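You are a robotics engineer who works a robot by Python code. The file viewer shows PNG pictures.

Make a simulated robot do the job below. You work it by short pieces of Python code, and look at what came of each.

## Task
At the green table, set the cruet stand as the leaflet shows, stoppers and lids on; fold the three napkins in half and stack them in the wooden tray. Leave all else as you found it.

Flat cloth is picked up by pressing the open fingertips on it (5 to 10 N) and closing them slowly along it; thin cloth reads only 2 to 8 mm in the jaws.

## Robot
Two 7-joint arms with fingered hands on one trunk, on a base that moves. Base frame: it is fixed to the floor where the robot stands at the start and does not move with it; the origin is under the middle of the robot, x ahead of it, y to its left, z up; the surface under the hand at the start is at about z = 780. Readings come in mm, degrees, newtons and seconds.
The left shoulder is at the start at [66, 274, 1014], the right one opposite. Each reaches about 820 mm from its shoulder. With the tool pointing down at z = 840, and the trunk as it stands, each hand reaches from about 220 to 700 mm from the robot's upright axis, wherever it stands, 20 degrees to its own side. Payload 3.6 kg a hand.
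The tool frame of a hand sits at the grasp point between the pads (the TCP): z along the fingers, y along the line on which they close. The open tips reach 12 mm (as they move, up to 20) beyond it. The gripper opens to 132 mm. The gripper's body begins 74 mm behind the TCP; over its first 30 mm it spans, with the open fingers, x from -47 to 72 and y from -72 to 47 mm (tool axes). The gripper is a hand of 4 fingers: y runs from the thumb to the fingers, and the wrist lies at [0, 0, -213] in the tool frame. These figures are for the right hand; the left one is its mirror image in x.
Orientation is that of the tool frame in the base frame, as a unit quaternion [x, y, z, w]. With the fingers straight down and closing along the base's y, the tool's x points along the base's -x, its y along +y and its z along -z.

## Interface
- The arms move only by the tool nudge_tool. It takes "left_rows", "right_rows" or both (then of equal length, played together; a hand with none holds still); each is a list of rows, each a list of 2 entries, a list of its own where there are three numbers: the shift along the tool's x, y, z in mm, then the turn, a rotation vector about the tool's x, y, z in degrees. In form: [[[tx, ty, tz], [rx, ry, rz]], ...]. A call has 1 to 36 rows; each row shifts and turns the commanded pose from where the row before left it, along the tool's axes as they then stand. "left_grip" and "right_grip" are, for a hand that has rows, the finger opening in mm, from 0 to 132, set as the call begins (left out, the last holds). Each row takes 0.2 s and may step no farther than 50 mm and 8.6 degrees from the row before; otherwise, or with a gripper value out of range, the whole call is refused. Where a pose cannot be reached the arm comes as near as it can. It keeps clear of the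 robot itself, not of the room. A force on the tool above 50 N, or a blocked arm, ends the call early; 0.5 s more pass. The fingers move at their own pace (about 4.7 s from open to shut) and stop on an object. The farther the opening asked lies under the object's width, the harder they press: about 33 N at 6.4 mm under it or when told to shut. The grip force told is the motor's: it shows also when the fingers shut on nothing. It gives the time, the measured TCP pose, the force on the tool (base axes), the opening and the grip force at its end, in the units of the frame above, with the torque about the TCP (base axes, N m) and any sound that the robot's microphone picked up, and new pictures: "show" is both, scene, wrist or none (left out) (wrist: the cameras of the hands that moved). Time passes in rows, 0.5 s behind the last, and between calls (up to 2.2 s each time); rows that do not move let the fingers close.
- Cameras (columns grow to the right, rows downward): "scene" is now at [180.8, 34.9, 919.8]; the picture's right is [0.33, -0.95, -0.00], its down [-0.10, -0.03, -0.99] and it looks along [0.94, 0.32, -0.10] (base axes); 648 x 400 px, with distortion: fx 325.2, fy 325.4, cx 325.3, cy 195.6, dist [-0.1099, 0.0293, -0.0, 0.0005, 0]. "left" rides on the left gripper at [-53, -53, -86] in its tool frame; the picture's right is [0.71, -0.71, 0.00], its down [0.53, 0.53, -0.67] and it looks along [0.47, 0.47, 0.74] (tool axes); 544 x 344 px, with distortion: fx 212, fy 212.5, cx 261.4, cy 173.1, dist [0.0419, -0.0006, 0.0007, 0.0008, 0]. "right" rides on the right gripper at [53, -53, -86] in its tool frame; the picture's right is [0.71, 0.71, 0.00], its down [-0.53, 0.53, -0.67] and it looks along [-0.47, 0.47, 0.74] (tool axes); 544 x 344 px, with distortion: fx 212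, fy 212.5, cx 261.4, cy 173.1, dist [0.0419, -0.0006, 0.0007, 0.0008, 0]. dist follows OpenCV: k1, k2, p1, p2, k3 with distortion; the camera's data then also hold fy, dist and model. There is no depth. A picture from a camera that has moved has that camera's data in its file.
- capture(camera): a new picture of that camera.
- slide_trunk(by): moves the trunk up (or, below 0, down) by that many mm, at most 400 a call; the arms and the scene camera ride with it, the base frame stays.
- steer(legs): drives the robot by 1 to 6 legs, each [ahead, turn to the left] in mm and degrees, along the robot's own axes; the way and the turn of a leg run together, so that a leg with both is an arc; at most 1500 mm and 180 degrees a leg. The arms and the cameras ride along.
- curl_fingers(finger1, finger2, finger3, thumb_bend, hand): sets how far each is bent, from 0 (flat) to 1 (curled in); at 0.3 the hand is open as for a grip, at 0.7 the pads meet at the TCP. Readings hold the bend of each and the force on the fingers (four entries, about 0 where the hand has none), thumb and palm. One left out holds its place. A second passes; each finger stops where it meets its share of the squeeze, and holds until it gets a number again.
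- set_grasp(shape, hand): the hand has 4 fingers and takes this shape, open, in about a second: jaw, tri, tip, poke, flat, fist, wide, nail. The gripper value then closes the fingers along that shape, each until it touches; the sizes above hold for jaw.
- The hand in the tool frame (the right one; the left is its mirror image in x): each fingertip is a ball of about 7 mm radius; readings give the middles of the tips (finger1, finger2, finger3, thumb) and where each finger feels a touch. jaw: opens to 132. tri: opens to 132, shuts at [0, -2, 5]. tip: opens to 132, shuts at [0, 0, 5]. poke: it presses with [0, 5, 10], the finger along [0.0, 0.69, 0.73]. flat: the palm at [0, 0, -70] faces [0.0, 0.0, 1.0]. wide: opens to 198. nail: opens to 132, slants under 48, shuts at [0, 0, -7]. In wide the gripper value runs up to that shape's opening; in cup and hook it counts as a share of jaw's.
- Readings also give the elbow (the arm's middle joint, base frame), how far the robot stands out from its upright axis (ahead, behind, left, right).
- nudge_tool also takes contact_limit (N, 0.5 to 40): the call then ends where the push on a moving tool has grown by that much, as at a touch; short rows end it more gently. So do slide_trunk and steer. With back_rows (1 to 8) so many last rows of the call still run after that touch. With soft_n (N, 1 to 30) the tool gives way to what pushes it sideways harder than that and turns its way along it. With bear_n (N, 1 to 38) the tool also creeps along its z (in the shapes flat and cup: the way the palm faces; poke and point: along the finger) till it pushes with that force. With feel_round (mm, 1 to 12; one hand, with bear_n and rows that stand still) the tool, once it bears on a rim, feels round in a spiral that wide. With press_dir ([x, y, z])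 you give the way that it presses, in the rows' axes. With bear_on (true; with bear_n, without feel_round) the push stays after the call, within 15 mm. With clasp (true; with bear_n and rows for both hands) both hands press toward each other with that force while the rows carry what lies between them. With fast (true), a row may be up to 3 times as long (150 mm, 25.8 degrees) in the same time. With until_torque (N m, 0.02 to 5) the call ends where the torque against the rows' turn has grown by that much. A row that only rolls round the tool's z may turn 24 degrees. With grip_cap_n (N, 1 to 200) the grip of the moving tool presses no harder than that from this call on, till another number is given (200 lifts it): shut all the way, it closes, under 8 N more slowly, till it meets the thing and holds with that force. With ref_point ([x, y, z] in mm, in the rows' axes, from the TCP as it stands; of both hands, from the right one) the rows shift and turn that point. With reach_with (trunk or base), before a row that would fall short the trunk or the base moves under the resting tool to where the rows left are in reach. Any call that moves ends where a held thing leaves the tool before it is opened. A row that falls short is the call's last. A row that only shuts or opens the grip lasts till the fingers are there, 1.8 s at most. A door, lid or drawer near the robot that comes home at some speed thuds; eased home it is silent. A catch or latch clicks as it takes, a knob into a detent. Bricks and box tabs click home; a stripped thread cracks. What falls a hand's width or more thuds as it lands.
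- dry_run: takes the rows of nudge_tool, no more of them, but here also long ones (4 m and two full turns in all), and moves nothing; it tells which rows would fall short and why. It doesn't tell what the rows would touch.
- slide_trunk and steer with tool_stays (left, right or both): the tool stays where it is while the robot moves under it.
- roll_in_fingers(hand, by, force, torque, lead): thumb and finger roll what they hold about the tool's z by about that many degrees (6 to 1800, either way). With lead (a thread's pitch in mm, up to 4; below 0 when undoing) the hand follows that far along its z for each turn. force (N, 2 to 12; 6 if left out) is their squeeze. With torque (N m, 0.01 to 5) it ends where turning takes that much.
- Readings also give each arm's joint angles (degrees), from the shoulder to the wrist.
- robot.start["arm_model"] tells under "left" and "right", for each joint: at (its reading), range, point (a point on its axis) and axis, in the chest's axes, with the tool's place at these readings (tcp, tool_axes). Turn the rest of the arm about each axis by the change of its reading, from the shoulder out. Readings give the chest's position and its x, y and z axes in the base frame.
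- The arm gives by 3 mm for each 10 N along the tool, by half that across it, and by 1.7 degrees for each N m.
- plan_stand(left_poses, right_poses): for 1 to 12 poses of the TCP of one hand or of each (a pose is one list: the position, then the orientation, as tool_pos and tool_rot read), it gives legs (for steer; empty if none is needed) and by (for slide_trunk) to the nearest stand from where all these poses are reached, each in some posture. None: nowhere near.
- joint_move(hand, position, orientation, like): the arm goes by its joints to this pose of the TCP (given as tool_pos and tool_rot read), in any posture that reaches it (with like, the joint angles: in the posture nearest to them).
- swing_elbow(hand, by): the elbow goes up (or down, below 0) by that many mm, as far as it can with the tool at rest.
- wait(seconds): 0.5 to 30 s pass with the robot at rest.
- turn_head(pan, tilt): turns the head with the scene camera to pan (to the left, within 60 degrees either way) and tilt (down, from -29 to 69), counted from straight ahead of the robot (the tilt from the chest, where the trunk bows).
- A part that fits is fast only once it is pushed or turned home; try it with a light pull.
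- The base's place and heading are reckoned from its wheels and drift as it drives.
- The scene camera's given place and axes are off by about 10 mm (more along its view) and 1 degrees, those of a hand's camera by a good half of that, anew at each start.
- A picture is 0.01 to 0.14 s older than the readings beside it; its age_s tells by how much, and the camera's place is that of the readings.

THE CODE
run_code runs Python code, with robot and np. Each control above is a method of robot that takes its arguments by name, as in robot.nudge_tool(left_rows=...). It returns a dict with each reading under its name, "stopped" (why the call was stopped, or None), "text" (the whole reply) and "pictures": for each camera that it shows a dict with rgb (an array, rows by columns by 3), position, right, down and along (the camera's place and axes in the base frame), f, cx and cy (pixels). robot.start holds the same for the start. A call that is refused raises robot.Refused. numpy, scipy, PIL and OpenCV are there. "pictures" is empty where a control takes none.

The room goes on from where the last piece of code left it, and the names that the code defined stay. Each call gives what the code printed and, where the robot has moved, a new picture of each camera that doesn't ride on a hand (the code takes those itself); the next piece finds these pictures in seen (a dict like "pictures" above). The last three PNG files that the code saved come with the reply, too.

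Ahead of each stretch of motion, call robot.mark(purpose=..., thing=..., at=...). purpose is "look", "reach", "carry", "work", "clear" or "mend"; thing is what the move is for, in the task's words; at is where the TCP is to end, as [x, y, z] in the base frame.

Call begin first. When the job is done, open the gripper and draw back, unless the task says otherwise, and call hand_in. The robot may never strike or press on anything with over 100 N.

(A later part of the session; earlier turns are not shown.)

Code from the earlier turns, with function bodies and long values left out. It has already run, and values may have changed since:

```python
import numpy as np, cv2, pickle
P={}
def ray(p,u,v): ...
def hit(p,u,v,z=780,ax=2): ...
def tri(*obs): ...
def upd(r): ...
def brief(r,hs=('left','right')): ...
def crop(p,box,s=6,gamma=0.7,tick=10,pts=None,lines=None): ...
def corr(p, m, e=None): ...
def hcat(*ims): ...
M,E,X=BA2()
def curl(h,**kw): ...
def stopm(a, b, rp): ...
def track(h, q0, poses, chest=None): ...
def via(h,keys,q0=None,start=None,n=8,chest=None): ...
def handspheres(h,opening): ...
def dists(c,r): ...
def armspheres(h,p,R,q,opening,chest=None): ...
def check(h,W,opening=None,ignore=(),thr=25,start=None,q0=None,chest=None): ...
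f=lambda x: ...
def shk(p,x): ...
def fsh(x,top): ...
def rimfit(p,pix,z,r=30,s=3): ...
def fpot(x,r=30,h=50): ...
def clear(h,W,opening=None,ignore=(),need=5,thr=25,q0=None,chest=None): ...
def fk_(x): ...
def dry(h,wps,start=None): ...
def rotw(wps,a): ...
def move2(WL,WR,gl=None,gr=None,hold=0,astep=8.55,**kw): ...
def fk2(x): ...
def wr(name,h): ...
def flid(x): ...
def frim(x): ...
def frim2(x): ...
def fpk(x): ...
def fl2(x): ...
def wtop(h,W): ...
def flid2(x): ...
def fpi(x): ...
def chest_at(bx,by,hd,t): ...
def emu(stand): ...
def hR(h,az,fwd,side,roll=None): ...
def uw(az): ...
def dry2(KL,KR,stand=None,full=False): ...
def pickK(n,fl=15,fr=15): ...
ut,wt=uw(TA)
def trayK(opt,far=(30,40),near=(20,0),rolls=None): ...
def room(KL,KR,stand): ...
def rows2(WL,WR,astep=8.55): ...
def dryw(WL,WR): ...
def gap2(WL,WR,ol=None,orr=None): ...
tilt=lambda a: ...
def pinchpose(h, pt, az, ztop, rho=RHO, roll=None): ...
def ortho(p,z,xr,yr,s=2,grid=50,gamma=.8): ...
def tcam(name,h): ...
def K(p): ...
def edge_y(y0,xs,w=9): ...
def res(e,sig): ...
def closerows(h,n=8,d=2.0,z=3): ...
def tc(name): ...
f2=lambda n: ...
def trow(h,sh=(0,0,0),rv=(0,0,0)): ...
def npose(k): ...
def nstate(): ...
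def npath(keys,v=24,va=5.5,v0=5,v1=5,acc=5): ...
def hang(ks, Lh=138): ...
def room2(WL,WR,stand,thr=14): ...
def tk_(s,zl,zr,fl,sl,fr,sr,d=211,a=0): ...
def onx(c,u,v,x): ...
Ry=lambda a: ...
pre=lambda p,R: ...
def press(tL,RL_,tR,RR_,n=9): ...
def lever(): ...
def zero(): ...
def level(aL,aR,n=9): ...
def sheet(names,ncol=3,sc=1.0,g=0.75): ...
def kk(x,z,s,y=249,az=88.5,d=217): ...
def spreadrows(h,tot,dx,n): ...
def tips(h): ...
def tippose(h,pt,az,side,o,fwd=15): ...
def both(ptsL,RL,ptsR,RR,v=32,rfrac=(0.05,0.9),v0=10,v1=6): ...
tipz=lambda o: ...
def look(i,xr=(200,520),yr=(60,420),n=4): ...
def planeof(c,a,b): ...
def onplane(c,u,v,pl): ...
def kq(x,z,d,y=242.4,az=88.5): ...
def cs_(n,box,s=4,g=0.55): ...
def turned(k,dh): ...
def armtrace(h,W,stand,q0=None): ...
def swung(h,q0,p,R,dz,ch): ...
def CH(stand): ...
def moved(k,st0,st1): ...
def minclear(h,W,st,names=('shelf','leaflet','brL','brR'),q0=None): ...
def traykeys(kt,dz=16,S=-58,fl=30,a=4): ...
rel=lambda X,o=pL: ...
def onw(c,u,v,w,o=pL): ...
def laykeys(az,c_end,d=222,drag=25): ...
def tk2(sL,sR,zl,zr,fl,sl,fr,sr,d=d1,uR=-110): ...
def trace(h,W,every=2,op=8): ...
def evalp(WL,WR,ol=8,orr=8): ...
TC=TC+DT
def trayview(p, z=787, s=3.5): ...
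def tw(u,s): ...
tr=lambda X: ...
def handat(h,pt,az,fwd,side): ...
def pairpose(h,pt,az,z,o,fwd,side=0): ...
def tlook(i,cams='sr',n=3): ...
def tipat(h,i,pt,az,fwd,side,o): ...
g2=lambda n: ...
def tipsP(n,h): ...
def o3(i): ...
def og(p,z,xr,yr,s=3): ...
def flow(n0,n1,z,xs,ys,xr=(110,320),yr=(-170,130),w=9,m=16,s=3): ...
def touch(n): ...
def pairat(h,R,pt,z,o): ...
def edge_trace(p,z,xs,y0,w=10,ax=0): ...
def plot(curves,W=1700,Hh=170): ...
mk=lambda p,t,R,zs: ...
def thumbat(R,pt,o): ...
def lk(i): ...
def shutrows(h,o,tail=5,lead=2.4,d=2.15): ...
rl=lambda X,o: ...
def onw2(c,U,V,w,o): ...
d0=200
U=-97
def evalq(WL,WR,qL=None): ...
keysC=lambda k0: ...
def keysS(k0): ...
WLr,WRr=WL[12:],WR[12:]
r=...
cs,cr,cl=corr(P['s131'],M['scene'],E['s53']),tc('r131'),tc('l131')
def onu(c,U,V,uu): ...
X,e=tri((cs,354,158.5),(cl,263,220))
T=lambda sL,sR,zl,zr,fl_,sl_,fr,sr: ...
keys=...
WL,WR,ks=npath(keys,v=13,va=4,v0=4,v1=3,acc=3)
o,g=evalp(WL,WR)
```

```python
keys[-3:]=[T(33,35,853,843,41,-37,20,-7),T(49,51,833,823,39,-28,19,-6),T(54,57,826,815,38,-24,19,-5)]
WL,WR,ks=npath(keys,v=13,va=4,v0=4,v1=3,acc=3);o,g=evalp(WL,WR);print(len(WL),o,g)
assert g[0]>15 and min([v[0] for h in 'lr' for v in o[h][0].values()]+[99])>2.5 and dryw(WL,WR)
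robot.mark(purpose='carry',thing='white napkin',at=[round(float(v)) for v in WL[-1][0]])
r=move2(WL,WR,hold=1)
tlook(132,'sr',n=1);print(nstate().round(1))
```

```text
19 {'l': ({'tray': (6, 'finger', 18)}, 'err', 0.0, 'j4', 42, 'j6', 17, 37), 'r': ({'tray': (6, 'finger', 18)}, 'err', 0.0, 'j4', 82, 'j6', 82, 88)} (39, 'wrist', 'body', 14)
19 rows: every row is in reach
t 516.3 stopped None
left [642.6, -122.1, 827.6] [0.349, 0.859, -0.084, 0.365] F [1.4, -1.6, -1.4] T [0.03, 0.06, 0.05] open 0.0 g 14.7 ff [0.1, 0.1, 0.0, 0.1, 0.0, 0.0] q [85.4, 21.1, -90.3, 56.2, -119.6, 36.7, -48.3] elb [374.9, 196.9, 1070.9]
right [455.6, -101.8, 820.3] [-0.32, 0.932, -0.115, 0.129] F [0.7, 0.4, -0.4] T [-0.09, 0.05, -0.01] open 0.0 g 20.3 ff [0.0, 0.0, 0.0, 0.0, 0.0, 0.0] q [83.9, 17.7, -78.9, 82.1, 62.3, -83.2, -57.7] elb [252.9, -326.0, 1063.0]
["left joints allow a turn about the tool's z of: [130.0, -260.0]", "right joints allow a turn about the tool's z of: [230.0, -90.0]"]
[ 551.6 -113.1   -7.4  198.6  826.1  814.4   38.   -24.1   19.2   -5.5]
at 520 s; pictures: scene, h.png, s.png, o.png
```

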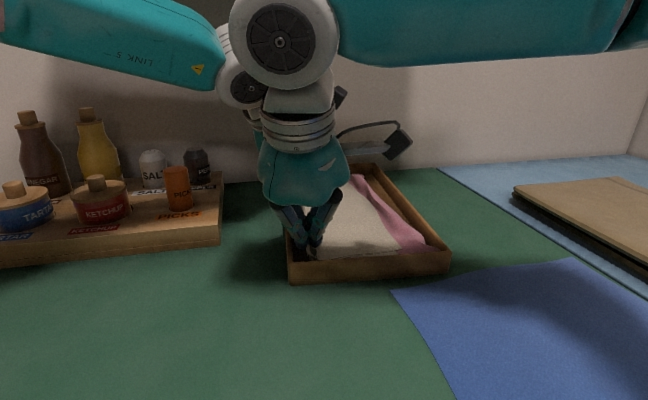

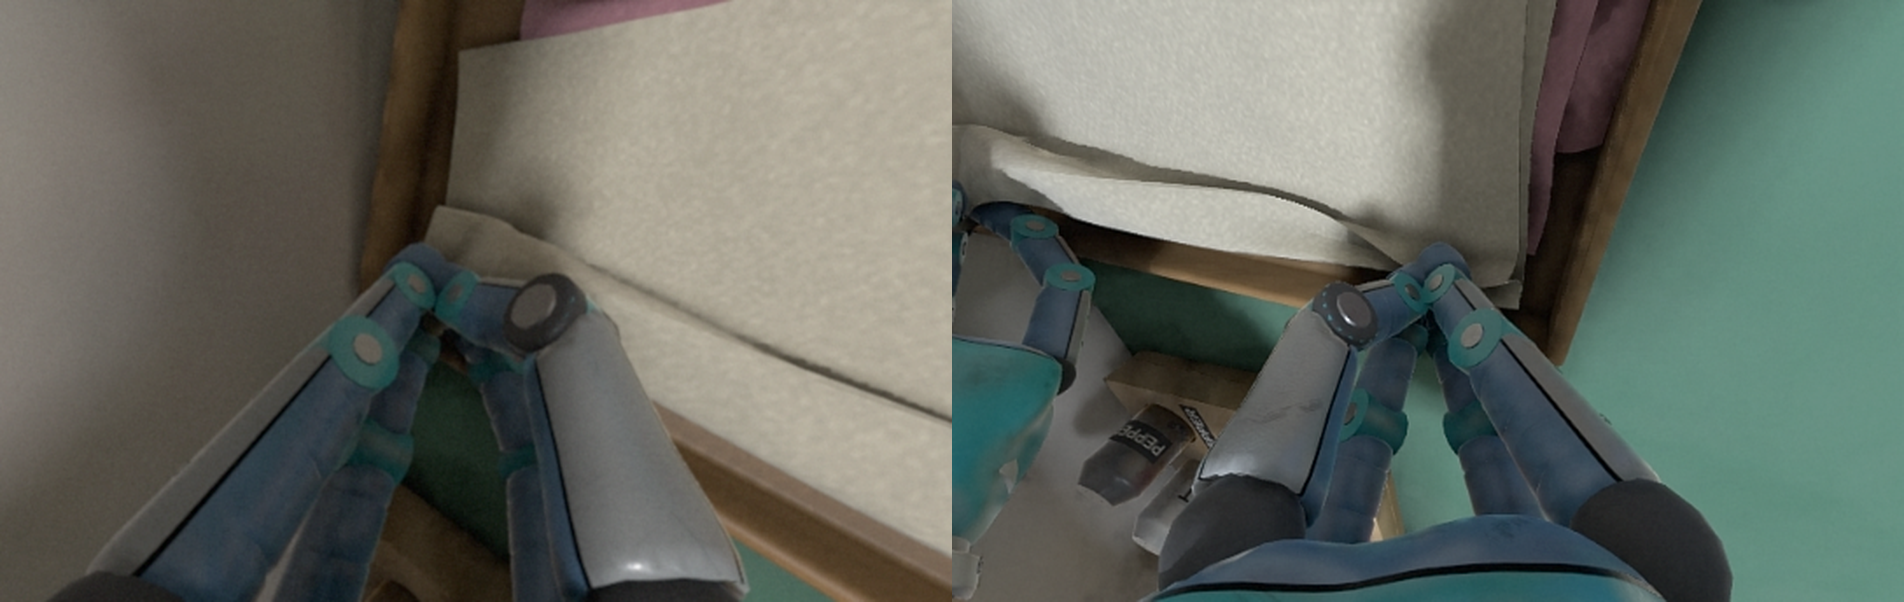

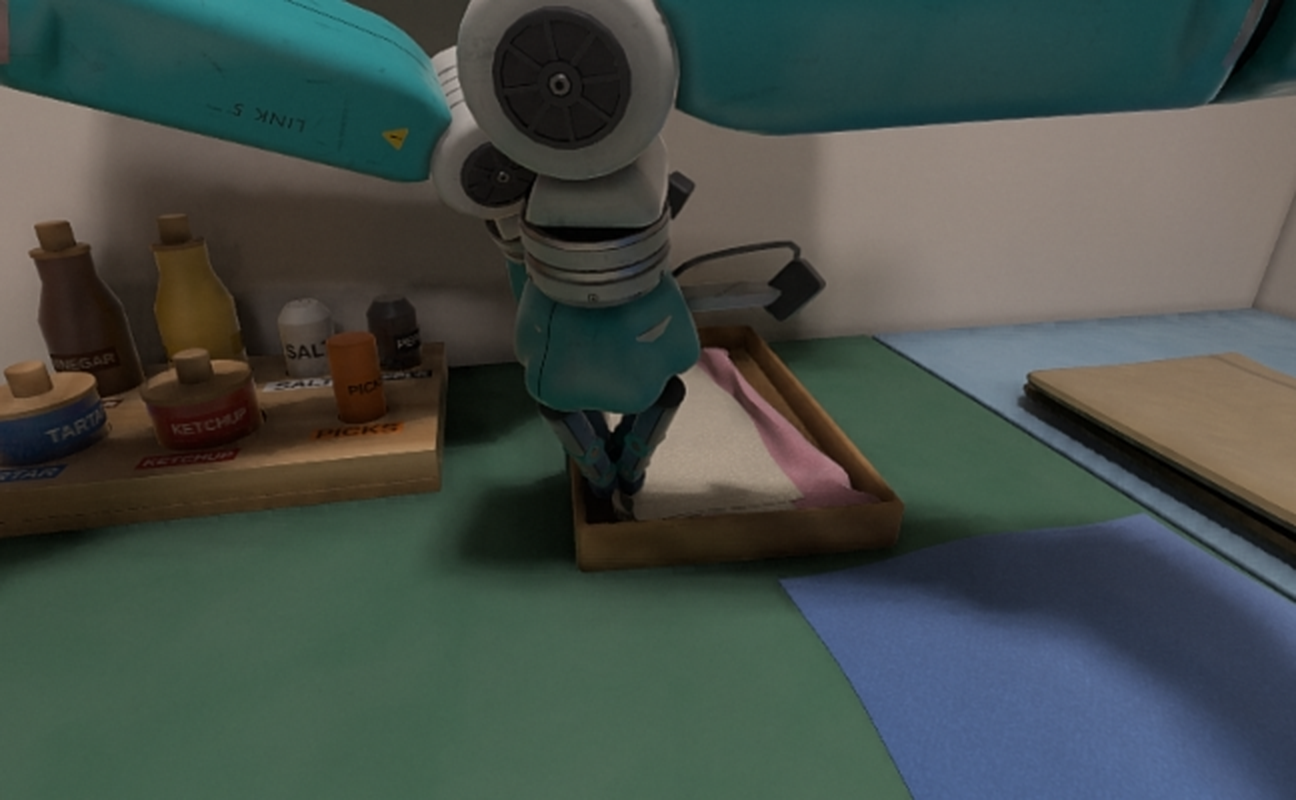

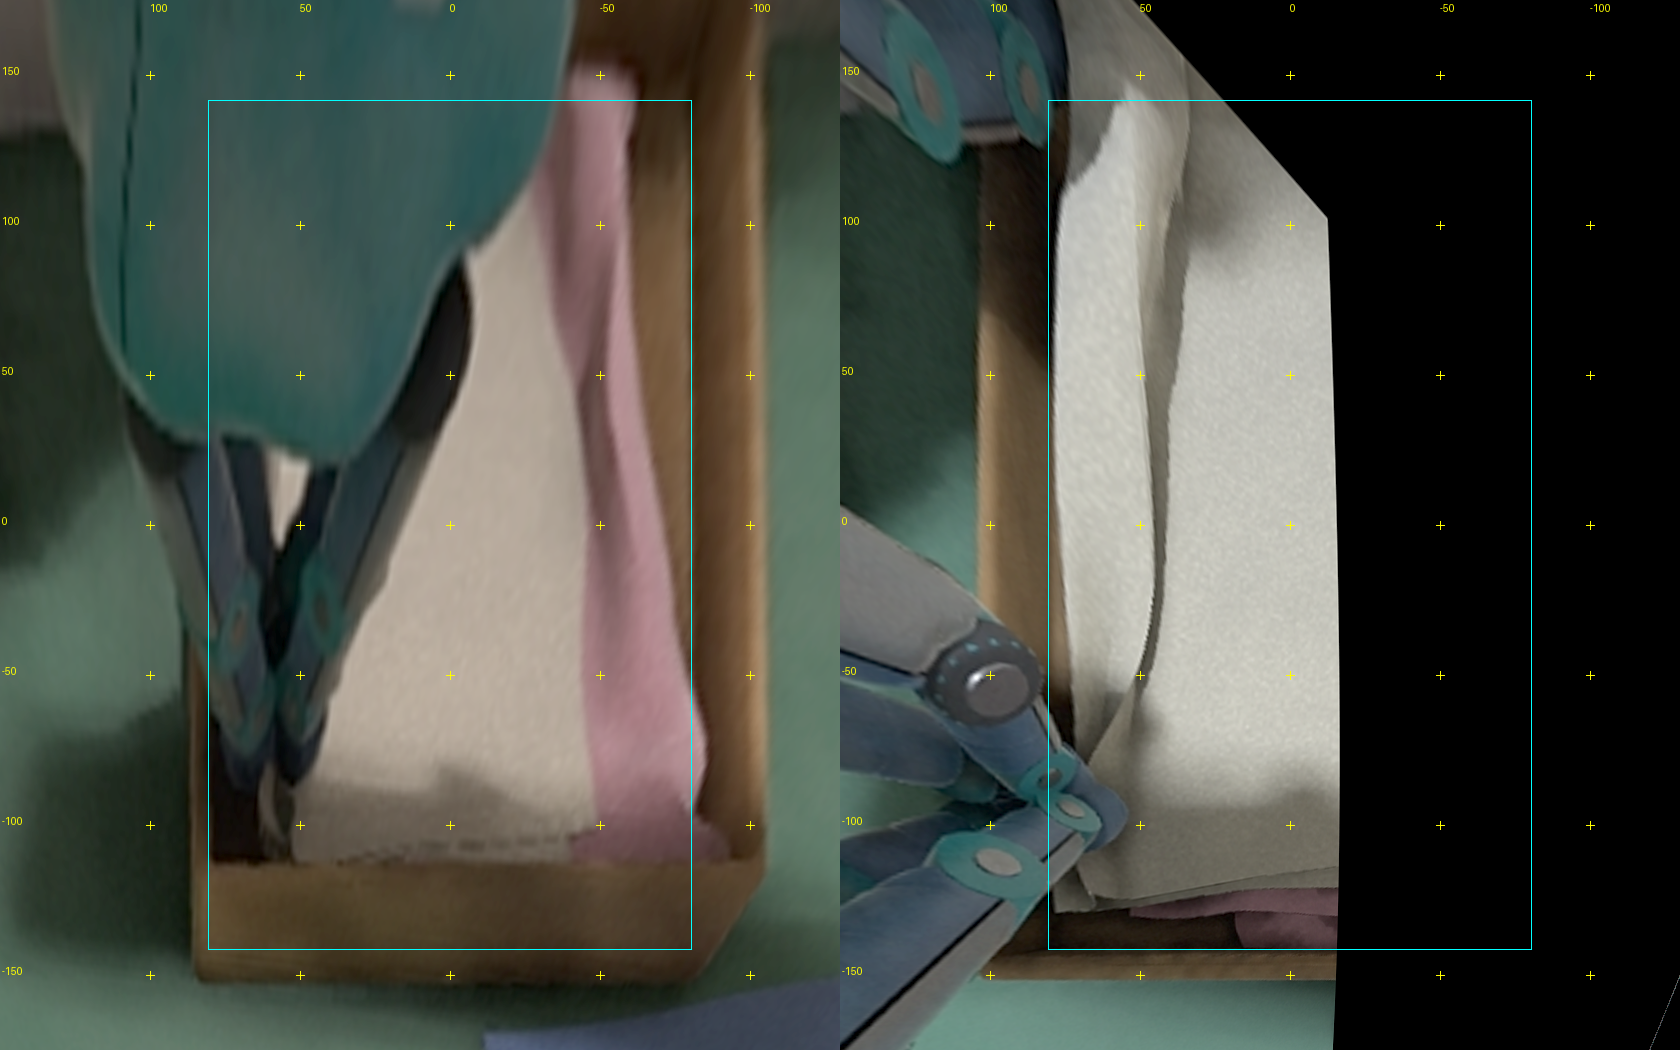

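```python
cs,cr,cl=corr(P['s132'],M['scene'],E['s53']),tc('r132'),tc('l132')
for nm,uv,zs in(('top far corner',(460/1.75,50/1.75),(792,800)),('edge',(720/1.75,3/1.75),(795,803)),('pleat foot',(447/1.75,205/1.75),(792,800)),('pleat lead',(438/1.75,206/1.75),(810,820,830)),('pink corner',(521/1.75,38/1.75),(795,803)),('pleat line',(900/1.75,400/1.75),(805,815))):
    print(nm,[tr(hit(cl,*uv,z)).tolist() for z in zs])
print(tr(cl['position']),[tr(t) for t in tips('left')],[tr(t) for t in tips('right')])
hcat(trayview(cl,795,3),trayview(cs,797,3)).save('a.png')
hcat(crop(P['l132'],(200,0,400,200),5,gamma=.55),crop(P['s132'],(280,160,460,290),5,gamma=.55)).save('b.png')
```

```text
top far corner [[136.9, -16.6, 792.0], [130.7, -14.5, 800.0]]
edge [[63.5, -29.4, 795.0], [62.1, -26.3, 803.0]]
pleat foot [[127.8, 33.9, 792.0], [122.2, 32.7, 800.0]]
pleat lead [[118.6, 32.4, 810.0], [111.3, 30.7, 820.0], [103.9, 29.1, 830.0]]
pink corner [[112.7, -20.5, 795.0], [107.9, -18.0, 803.0]]
pleat line [[2.1, 39.3, 805.0], [5.8, 37.0, 815.0]]
[ 42.9  15.2 913. ] [array([107.8,  49.9, 827.9]), array([107. ,  58.4, 824. ]), array([ 94.5,  59.7, 818.4]), array([ 97.3,  53. , 828.3])] [array([-99.8,  51.1, 810.7]), array([-101. ,   62.1,  808. ]), array([-91.4,  59.7, 812.9]), array([-96. ,  55.9, 816.9])]
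at 520 s; pictures: a.png, b.png
```

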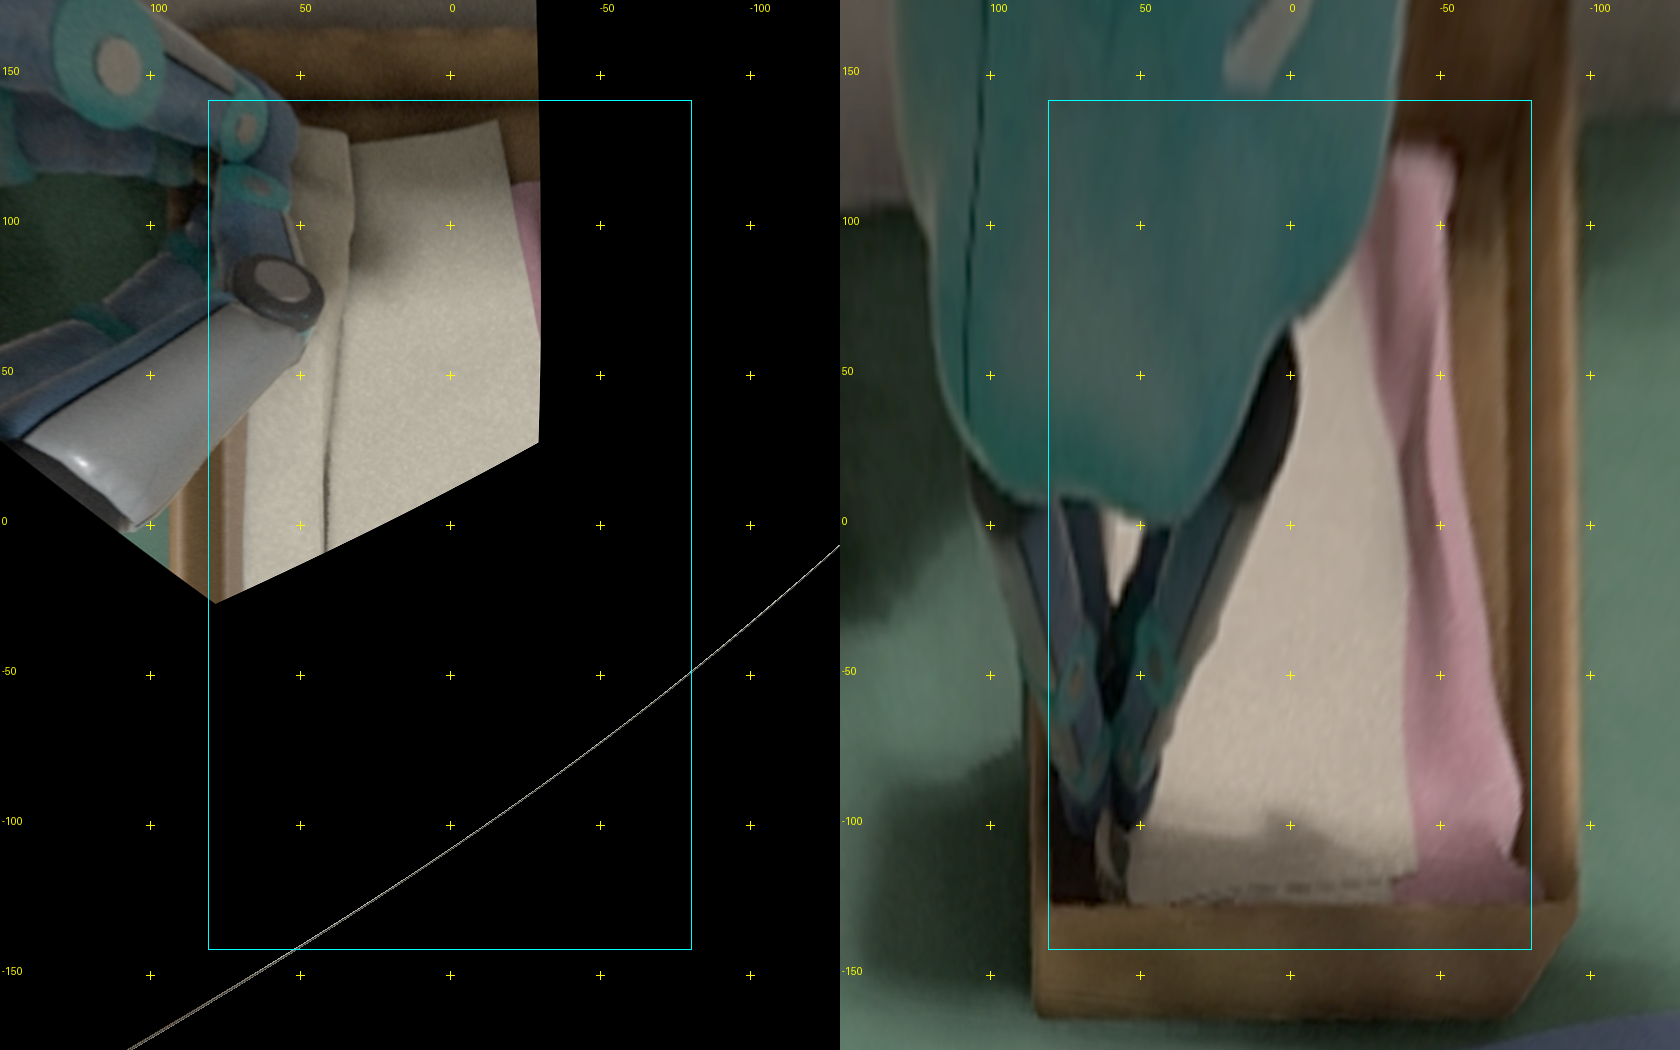

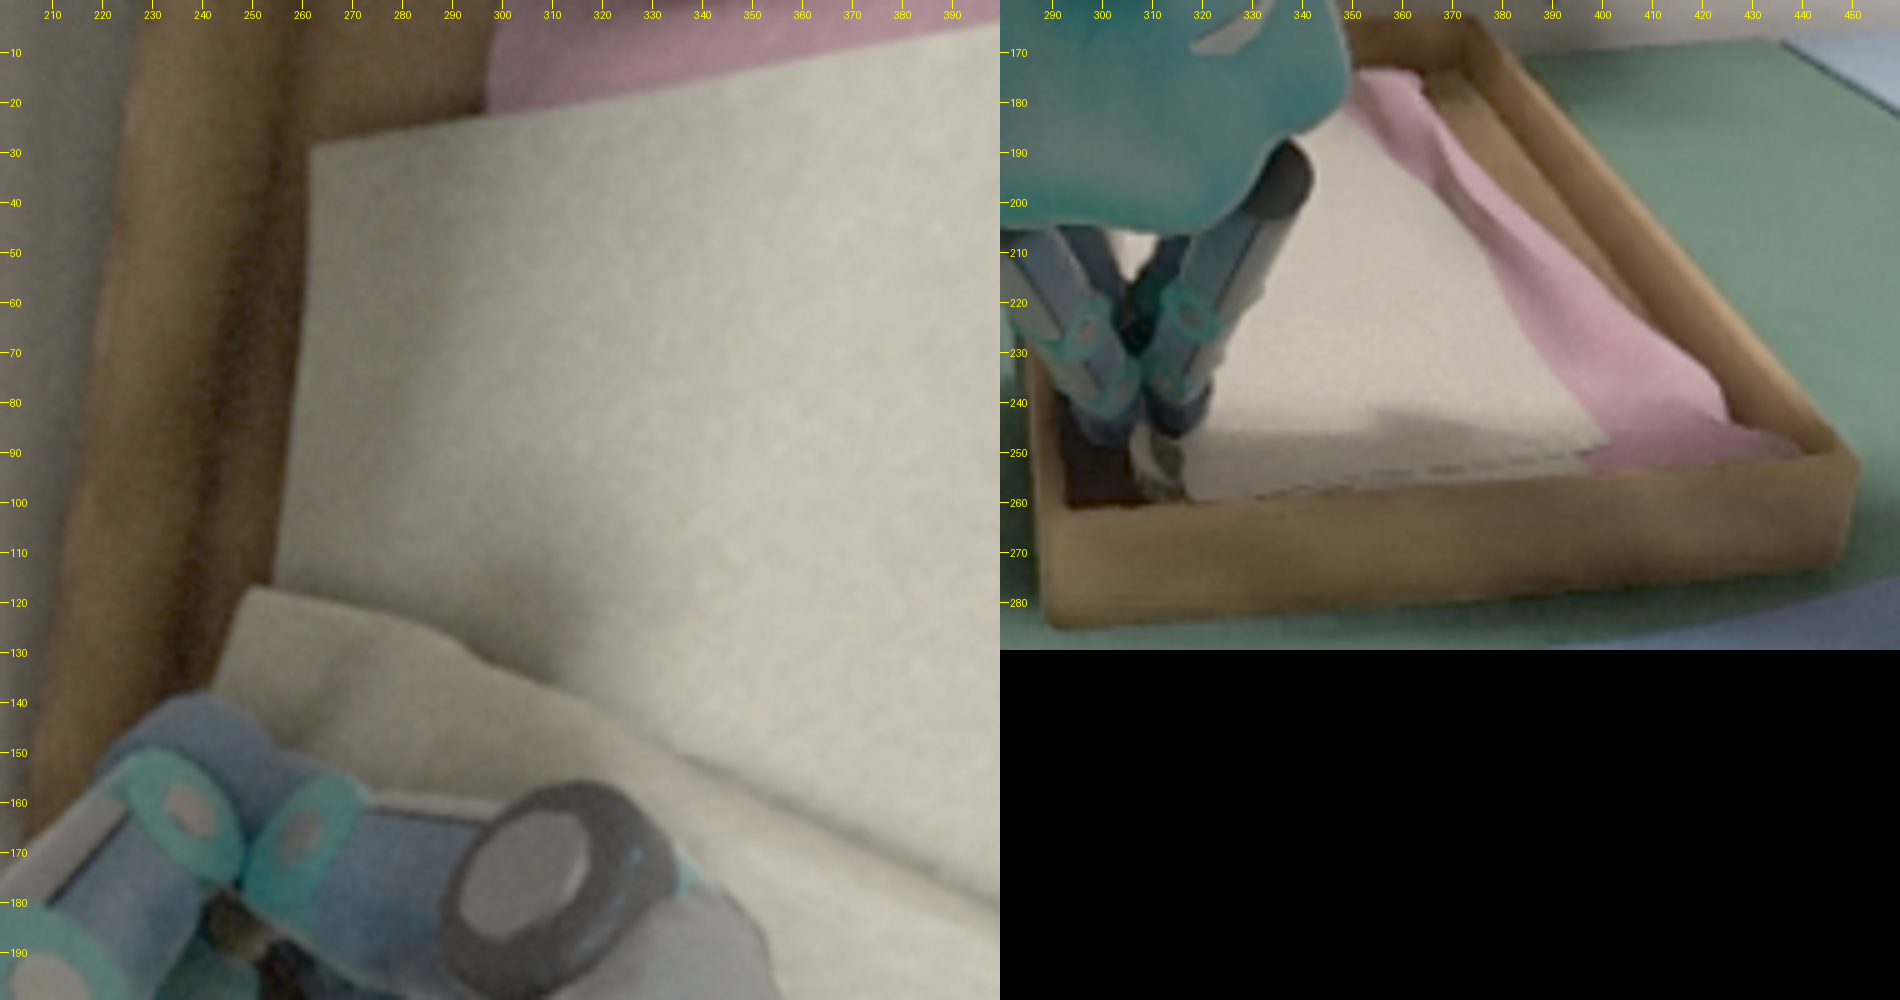

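```python
keys=[nstate(),T(35,38,856,847,41,-37,20,-6),T(2,2,895,892,42,-47,22,-6),T(-33,-30,928,931,42,-53,24,-5),T(-70,-60,937,941,42,-58,24,-5),T(-93,-78,930,938,42,-62,24,-6)]
WL,WR,ks=npath(keys,v=20,va=5,v0=5,v1=3,acc=3);o,g=evalp(WL,WR);print(len(WL),o,g)
keys2=lambda k:[k,T(-93,-72,912,928,42,-62,24,-6),T(-86,-64,903,919,42,-61,24,-6),T(-64,-52,901,910,42,-58,24,-6),T(-40,-32,896,897,42,-53,23,-6),T(-10,-4,880,876,42,-46,22,-7),T(25,32,853,843,41,-37,20,-7),T(48,51,833,823,39,-28,19,-6),T(55,58,826,815,38,-24,19,-5)]
WL2,WR2,ks2=npath(keys2(ks[-1]),v=13,va=4,v0=4,v1=3,acc=3);o2,g2=evalp(WL+WL2,WR+WR2);print(len(WL2),o2,g2)
assert g[0]>15 and o['l'][0].get('shelf',(99,))[0]>=18 and dryw(WL+WL2[:12],WR+WR2[:12])
robot.mark(purpose='mend',thing='white napkin',at=[round(float(v)) for v in WL2[-1][0]])
r=move2(WL,WR,hold=2)
look(133,None,n=1);print(nstate().round(1))
hcat(crop(P['s133'],(330,80,480,270),5,gamma=.5),crop(P['l133'],(210,160,320,320),5,gamma=.5)).save('o.png')
```

```text
17 {'l': ({'tray': (7, 'finger', 0)}, 'err', 0.0, 'j4', 40, 'j6', 11, 35), 'r': ({'tray': (8, 'finger', 0)}, 'err', 0.0, 'j4', 82, 'j6', 83, 89)} (40, 'wrist', 'body', 4)
19 {'l': ({'tray': (6, 'finger', 35)}, 'err', 0.1, 'j4', 36, 'j6', 5, 38), 'r': ({'tray': (5, 'finger', 35)}, 'err', 0.0, 'j4', 81, 'j6', 83, 90)} (39, 'wrist', 'body', 31)
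29 rows: every row is in reach
t 526.4 stopped None
left [626.0, -265.9, 928.8] [0.213, 0.793, -0.371, 0.433] F [0.3, -3.6, -2.4] T [-0.09, -0.12, 0.25] open 0.0 g 15.0 ff [0.0, 0.0, 0.0, 0.1, 0.1, 0.0] q [86.4, 8.6, -80.6, 40.6, -121.2, 10.9, -32.3] elb [351.9, 132.9, 1060.9]
right [438.9, -235.4, 943.4] [-0.299, 0.931, -0.139, 0.159] F [-0.2, 0.3, -0.7] T [-0.08, -0.07, 0.01] open 0.0 g 20.2 ff [0.0, 0.0, 0.1, 0.1, 0.0, 0.1] q [88.8, 44.6, -71.7, 104.0, 70.0, -89.2, -60.9] elb [206.9, -447.9, 1137.1]
["left joints allow a turn about the tool's z of: [210.0, -180.0]", "right joints allow a turn about the tool's z of: [250.0, -110.0]"]
[ 535.  -253.2  -11.1  199.8  929.9  937.7   41.9  -62.    23.8   -5.5]
at 528 s; pictures: scene, h.png, s.png, o.png
```

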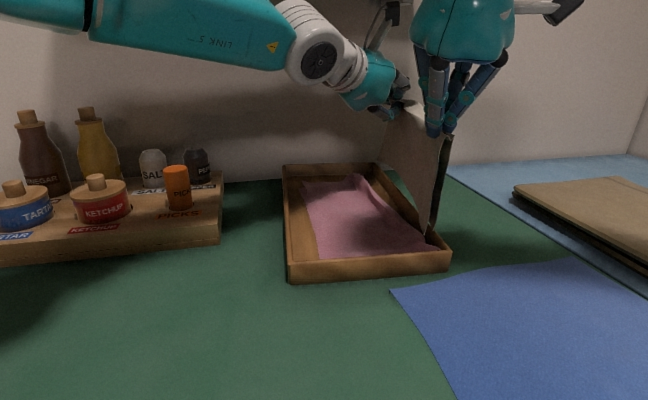

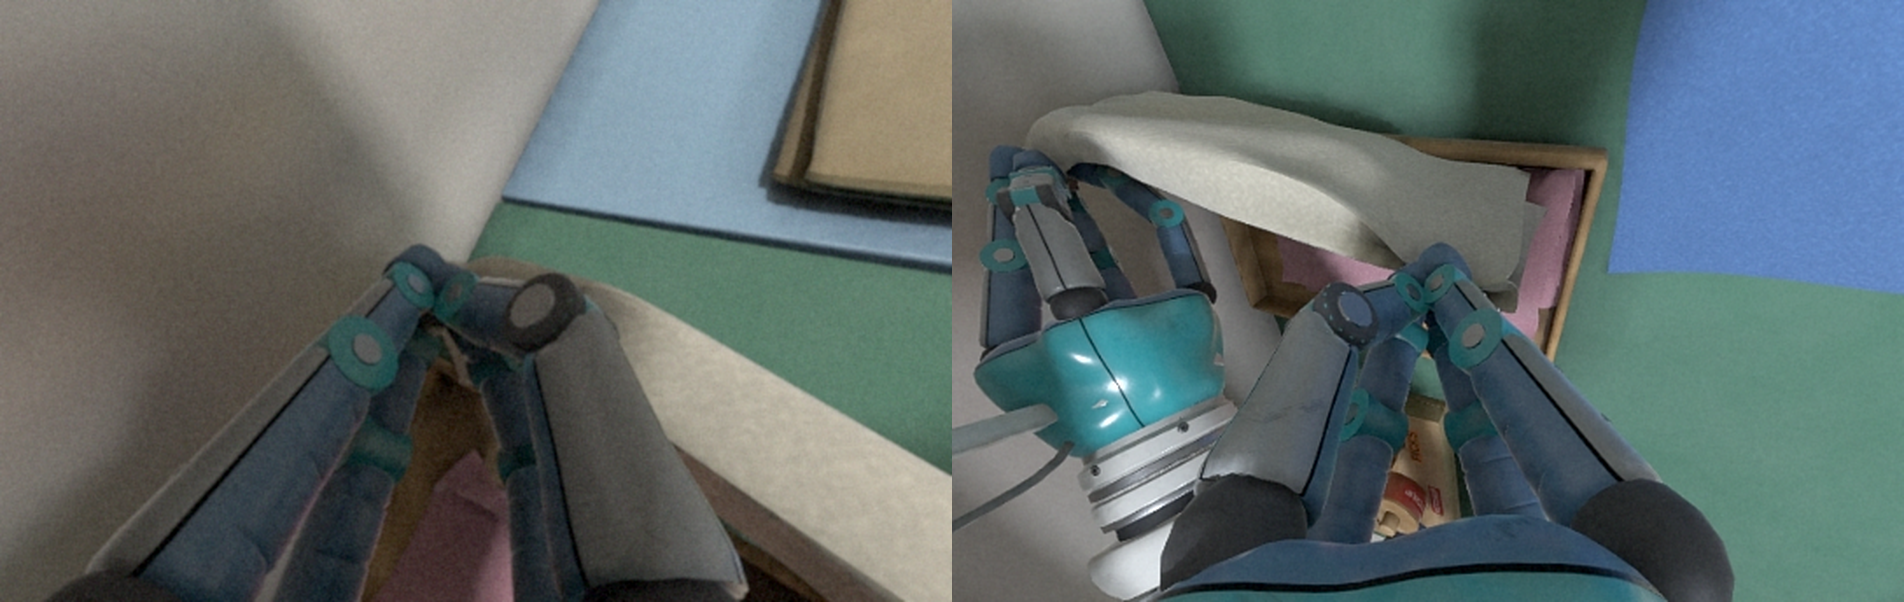

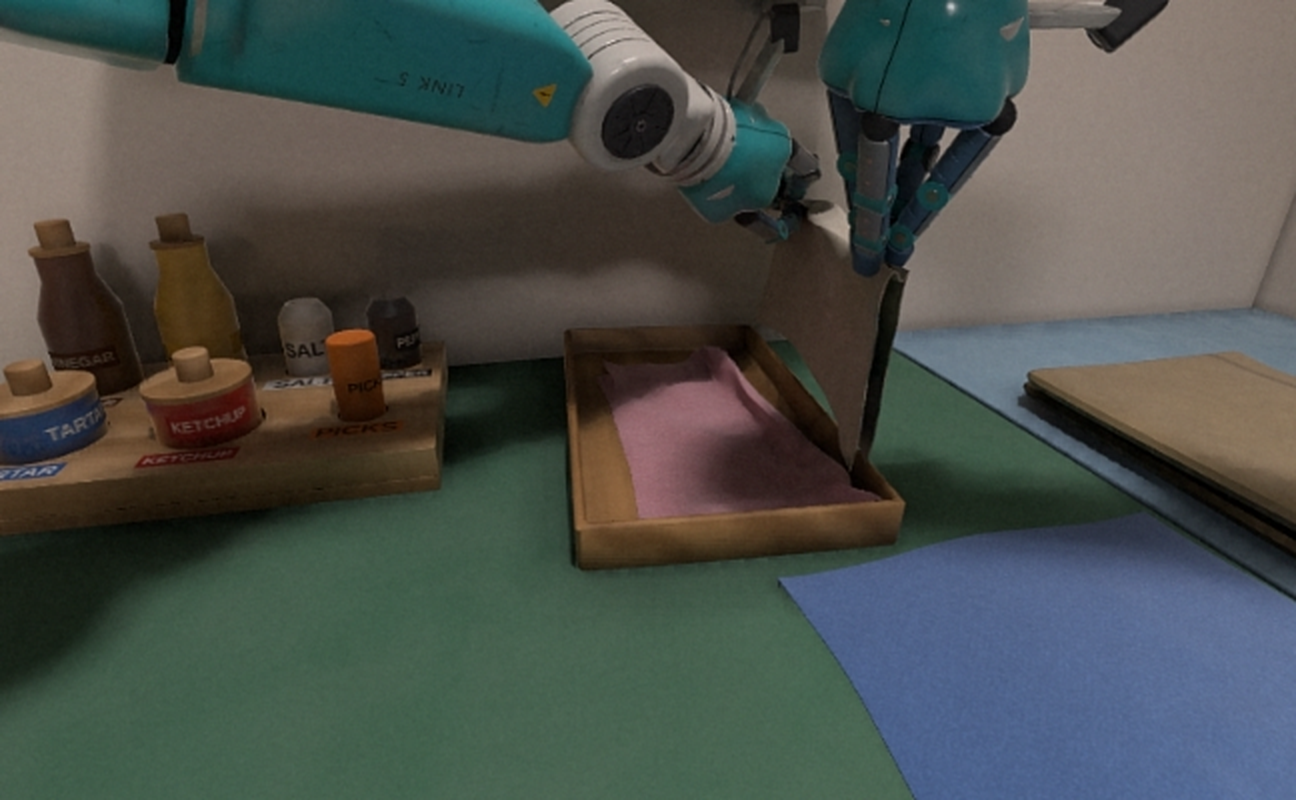

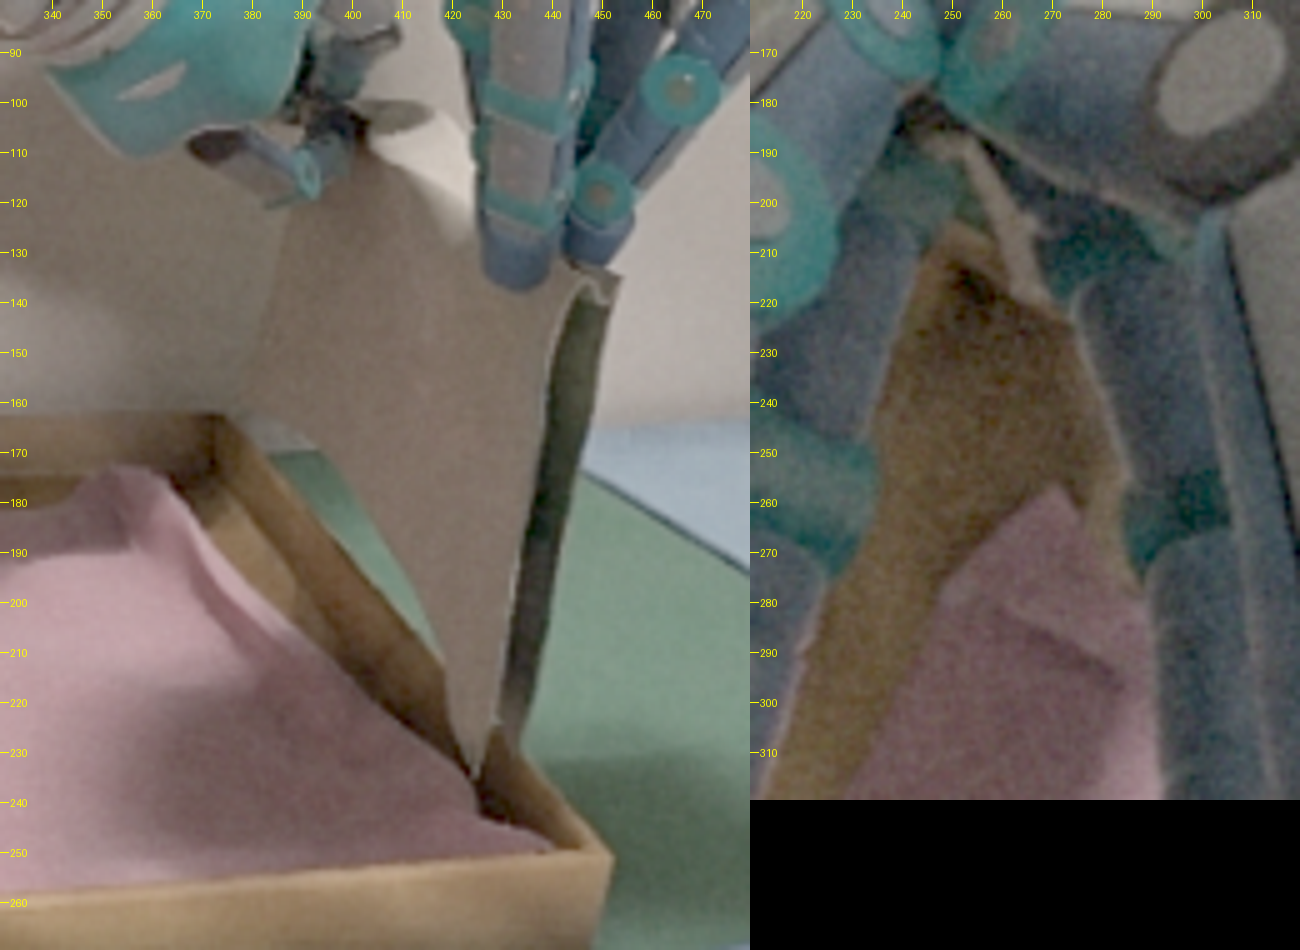

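```python
import inspect,time
print(nstate())
for k in keys2(nstate()): print(np.round(k,1))
tlook(134,'srl',n=2)
```

```text
[ 535.03 -253.18  -11.05  199.81  929.85  937.72   41.87  -62.02   23.78   -5.52]
[ 535.  -253.2  -11.1  199.8  929.9  937.7   41.9  -62.    23.8   -5.5]
[ 534.5 -249.7  -12.7  200.   912.   928.    42.   -62.    24.    -6. ]
[ 535.3 -242.2  -13.   200.   903.   919.    42.   -61.    24.    -6. ]
[ 537.9 -225.4  -10.1  200.   901.   910.    42.   -58.    24.    -6. ]
[ 540.7 -203.6   -9.   200.   896.   897.    42.   -53.    23.    -6. ]
[ 544.1 -174.8   -8.4  200.   880.   876.    42.   -46.    22.    -7. ]
[ 548.1 -139.5   -8.7  200.   853.   843.    41.   -37.    20.    -7. ]
[ 550.6 -118.7   -7.6  200.   833.   823.    39.   -28.    19.    -6. ]
[ 551.4 -111.7   -7.6  200.   826.   815.    38.   -24.    19.    -5. ]
at 533 s; pictures: h.png, s.png, o.png
```

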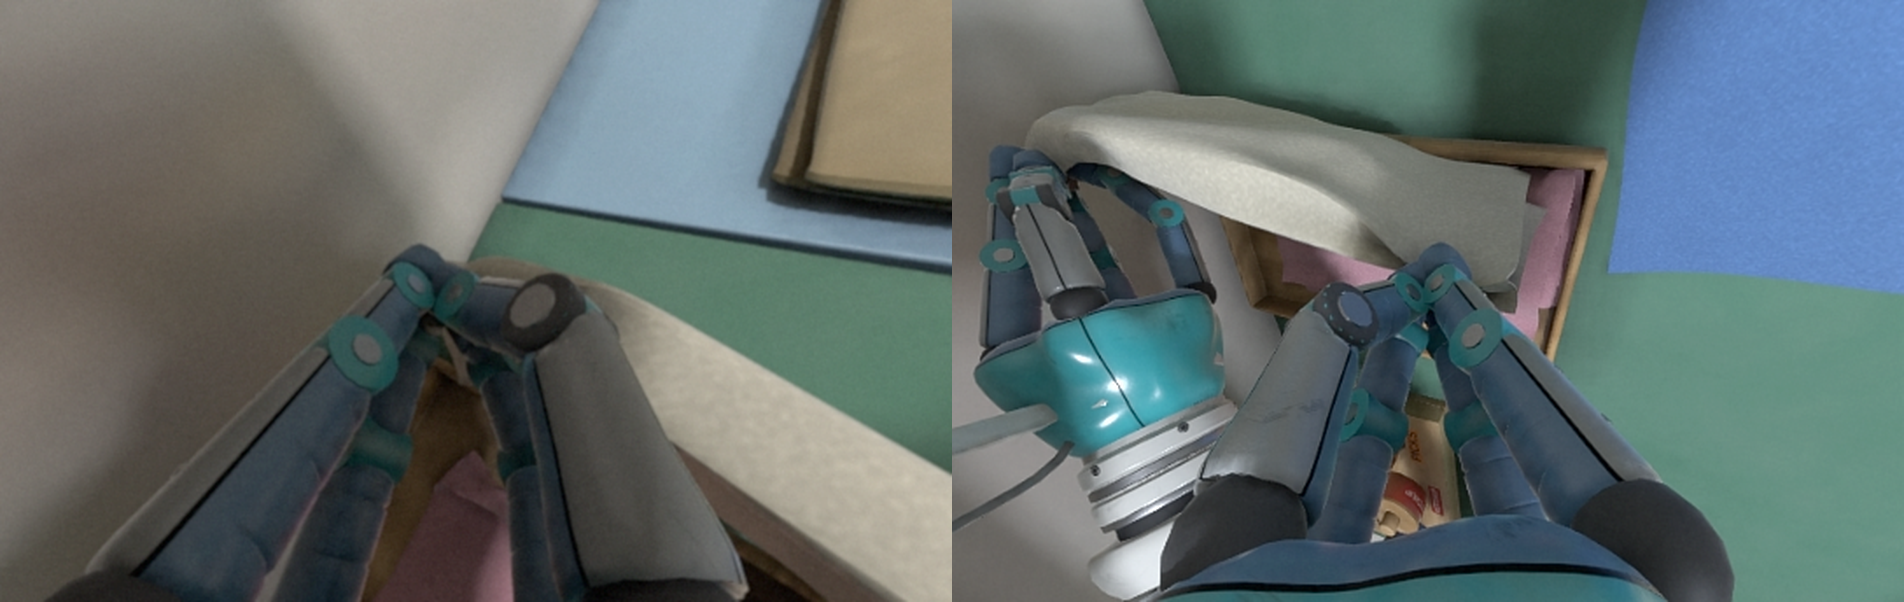

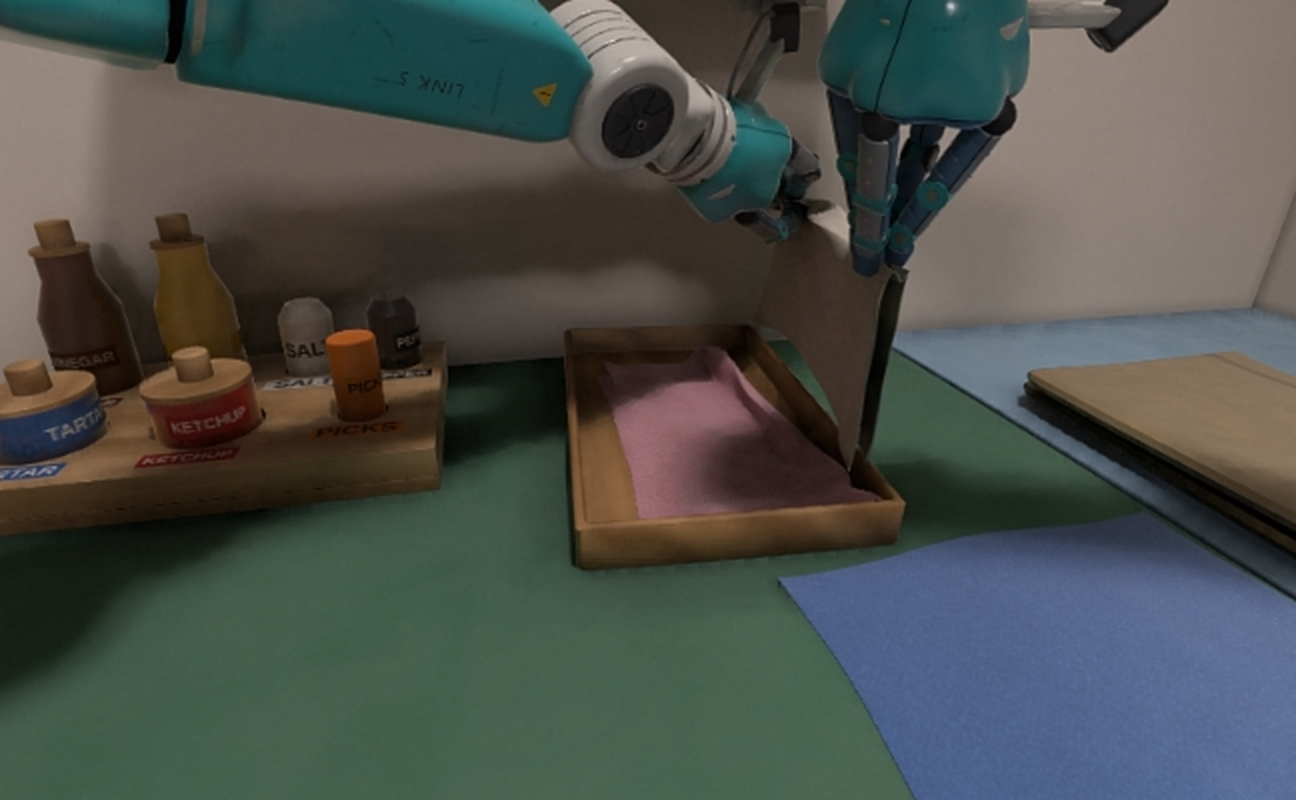

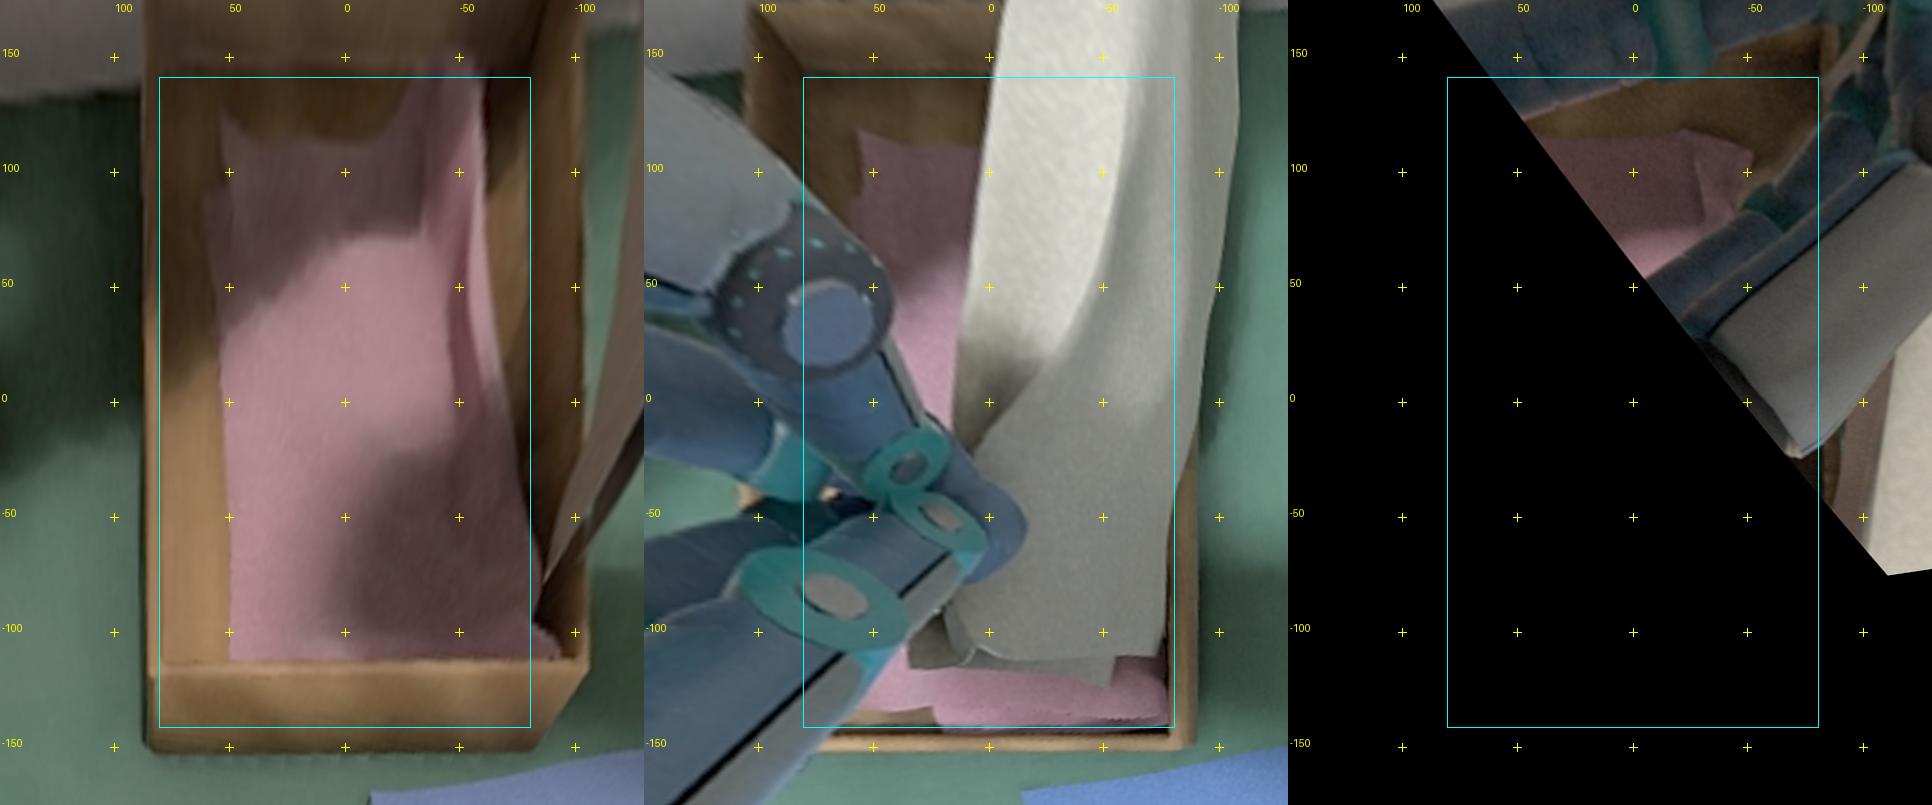

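```python
k0=nstate()
keys=[k0,T(-88,-71,914,928,42,-62,24,-6),T(-79,-63,904,919,42,-61,24,-6),T(-60,-51,900,910,42,-58,24,-6),T(-38,-32,895,897,42,-53,23,-6),T(-10,-4,880,876,42,-46,22,-7),T(25,32,853,843,41,-37,20,-7),T(48,51,833,823,39,-28,19,-6),T(55,58,826,815,38,-24,19,-5)]
WL,WR,ks=npath(keys,v=13,va=4,v0=4,v1=3,acc=3)
print(len(WL));print(evalp(WL,WR,0,0))
```

```text
19
({'l': ({'tray': (8, 'finger', 18)}, 'err', 0.0, 'j4', 39, 'j6', 8, 37), 'r': ({'tray': (7, 'finger', 18)}, 'err', 0.0, 'j4', 81, 'j6', 82, 89)}, (39, 'wrist', 'body', 13))
at 533 s; pictures: none, as the robot has not moved
```

```python
robot.mark(purpose='carry',thing='white napkin',at=[float(x) for x in WR[-1][0]])
r=move2(WL,WR,hold=1)
print(nstate().round(1))
tlook(135,'srl',n=1)
```

```text
t 538.3 stopped None
left [642.8, -121.2, 827.2] [0.346, 0.86, -0.083, 0.366] F [1.6, -1.4, -1.3] T [0.0, 0.11, 0.01] open 0.0 g 14.5 ff [0.0, 0.0, 0.1, 0.0, 0.0, 0.1] q [84.1, 21.3, -87.5, 56.6, -121.8, 38.2, -48.8] elb [375.1, 199.9, 1065.0]
right [455.4, -100.6, 821.0] [-0.321, 0.931, -0.113, 0.13] F [0.1, -0.1, -0.8] T [-0.03, -0.05, 0.03] open 0.0 g 20.2 ff [0.1, 0.1, 0.0, 0.1, 0.0, 0.0] q [84.0, 17.7, -78.7, 82.3, 62.3, -83.2, -57.6] elb [253.1, -327.0, 1063.0]
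["left joints allow a turn about the tool's z of: [140.0, -260.0]", "right joints allow a turn about the tool's z of: [230.0, -90.0]"]
[ 551.6 -112.    -7.5  199.   825.7  815.1   38.2  -23.9   19.2   -5.1]
at 542 s; pictures: scene, h.png, s.png, o.png
```

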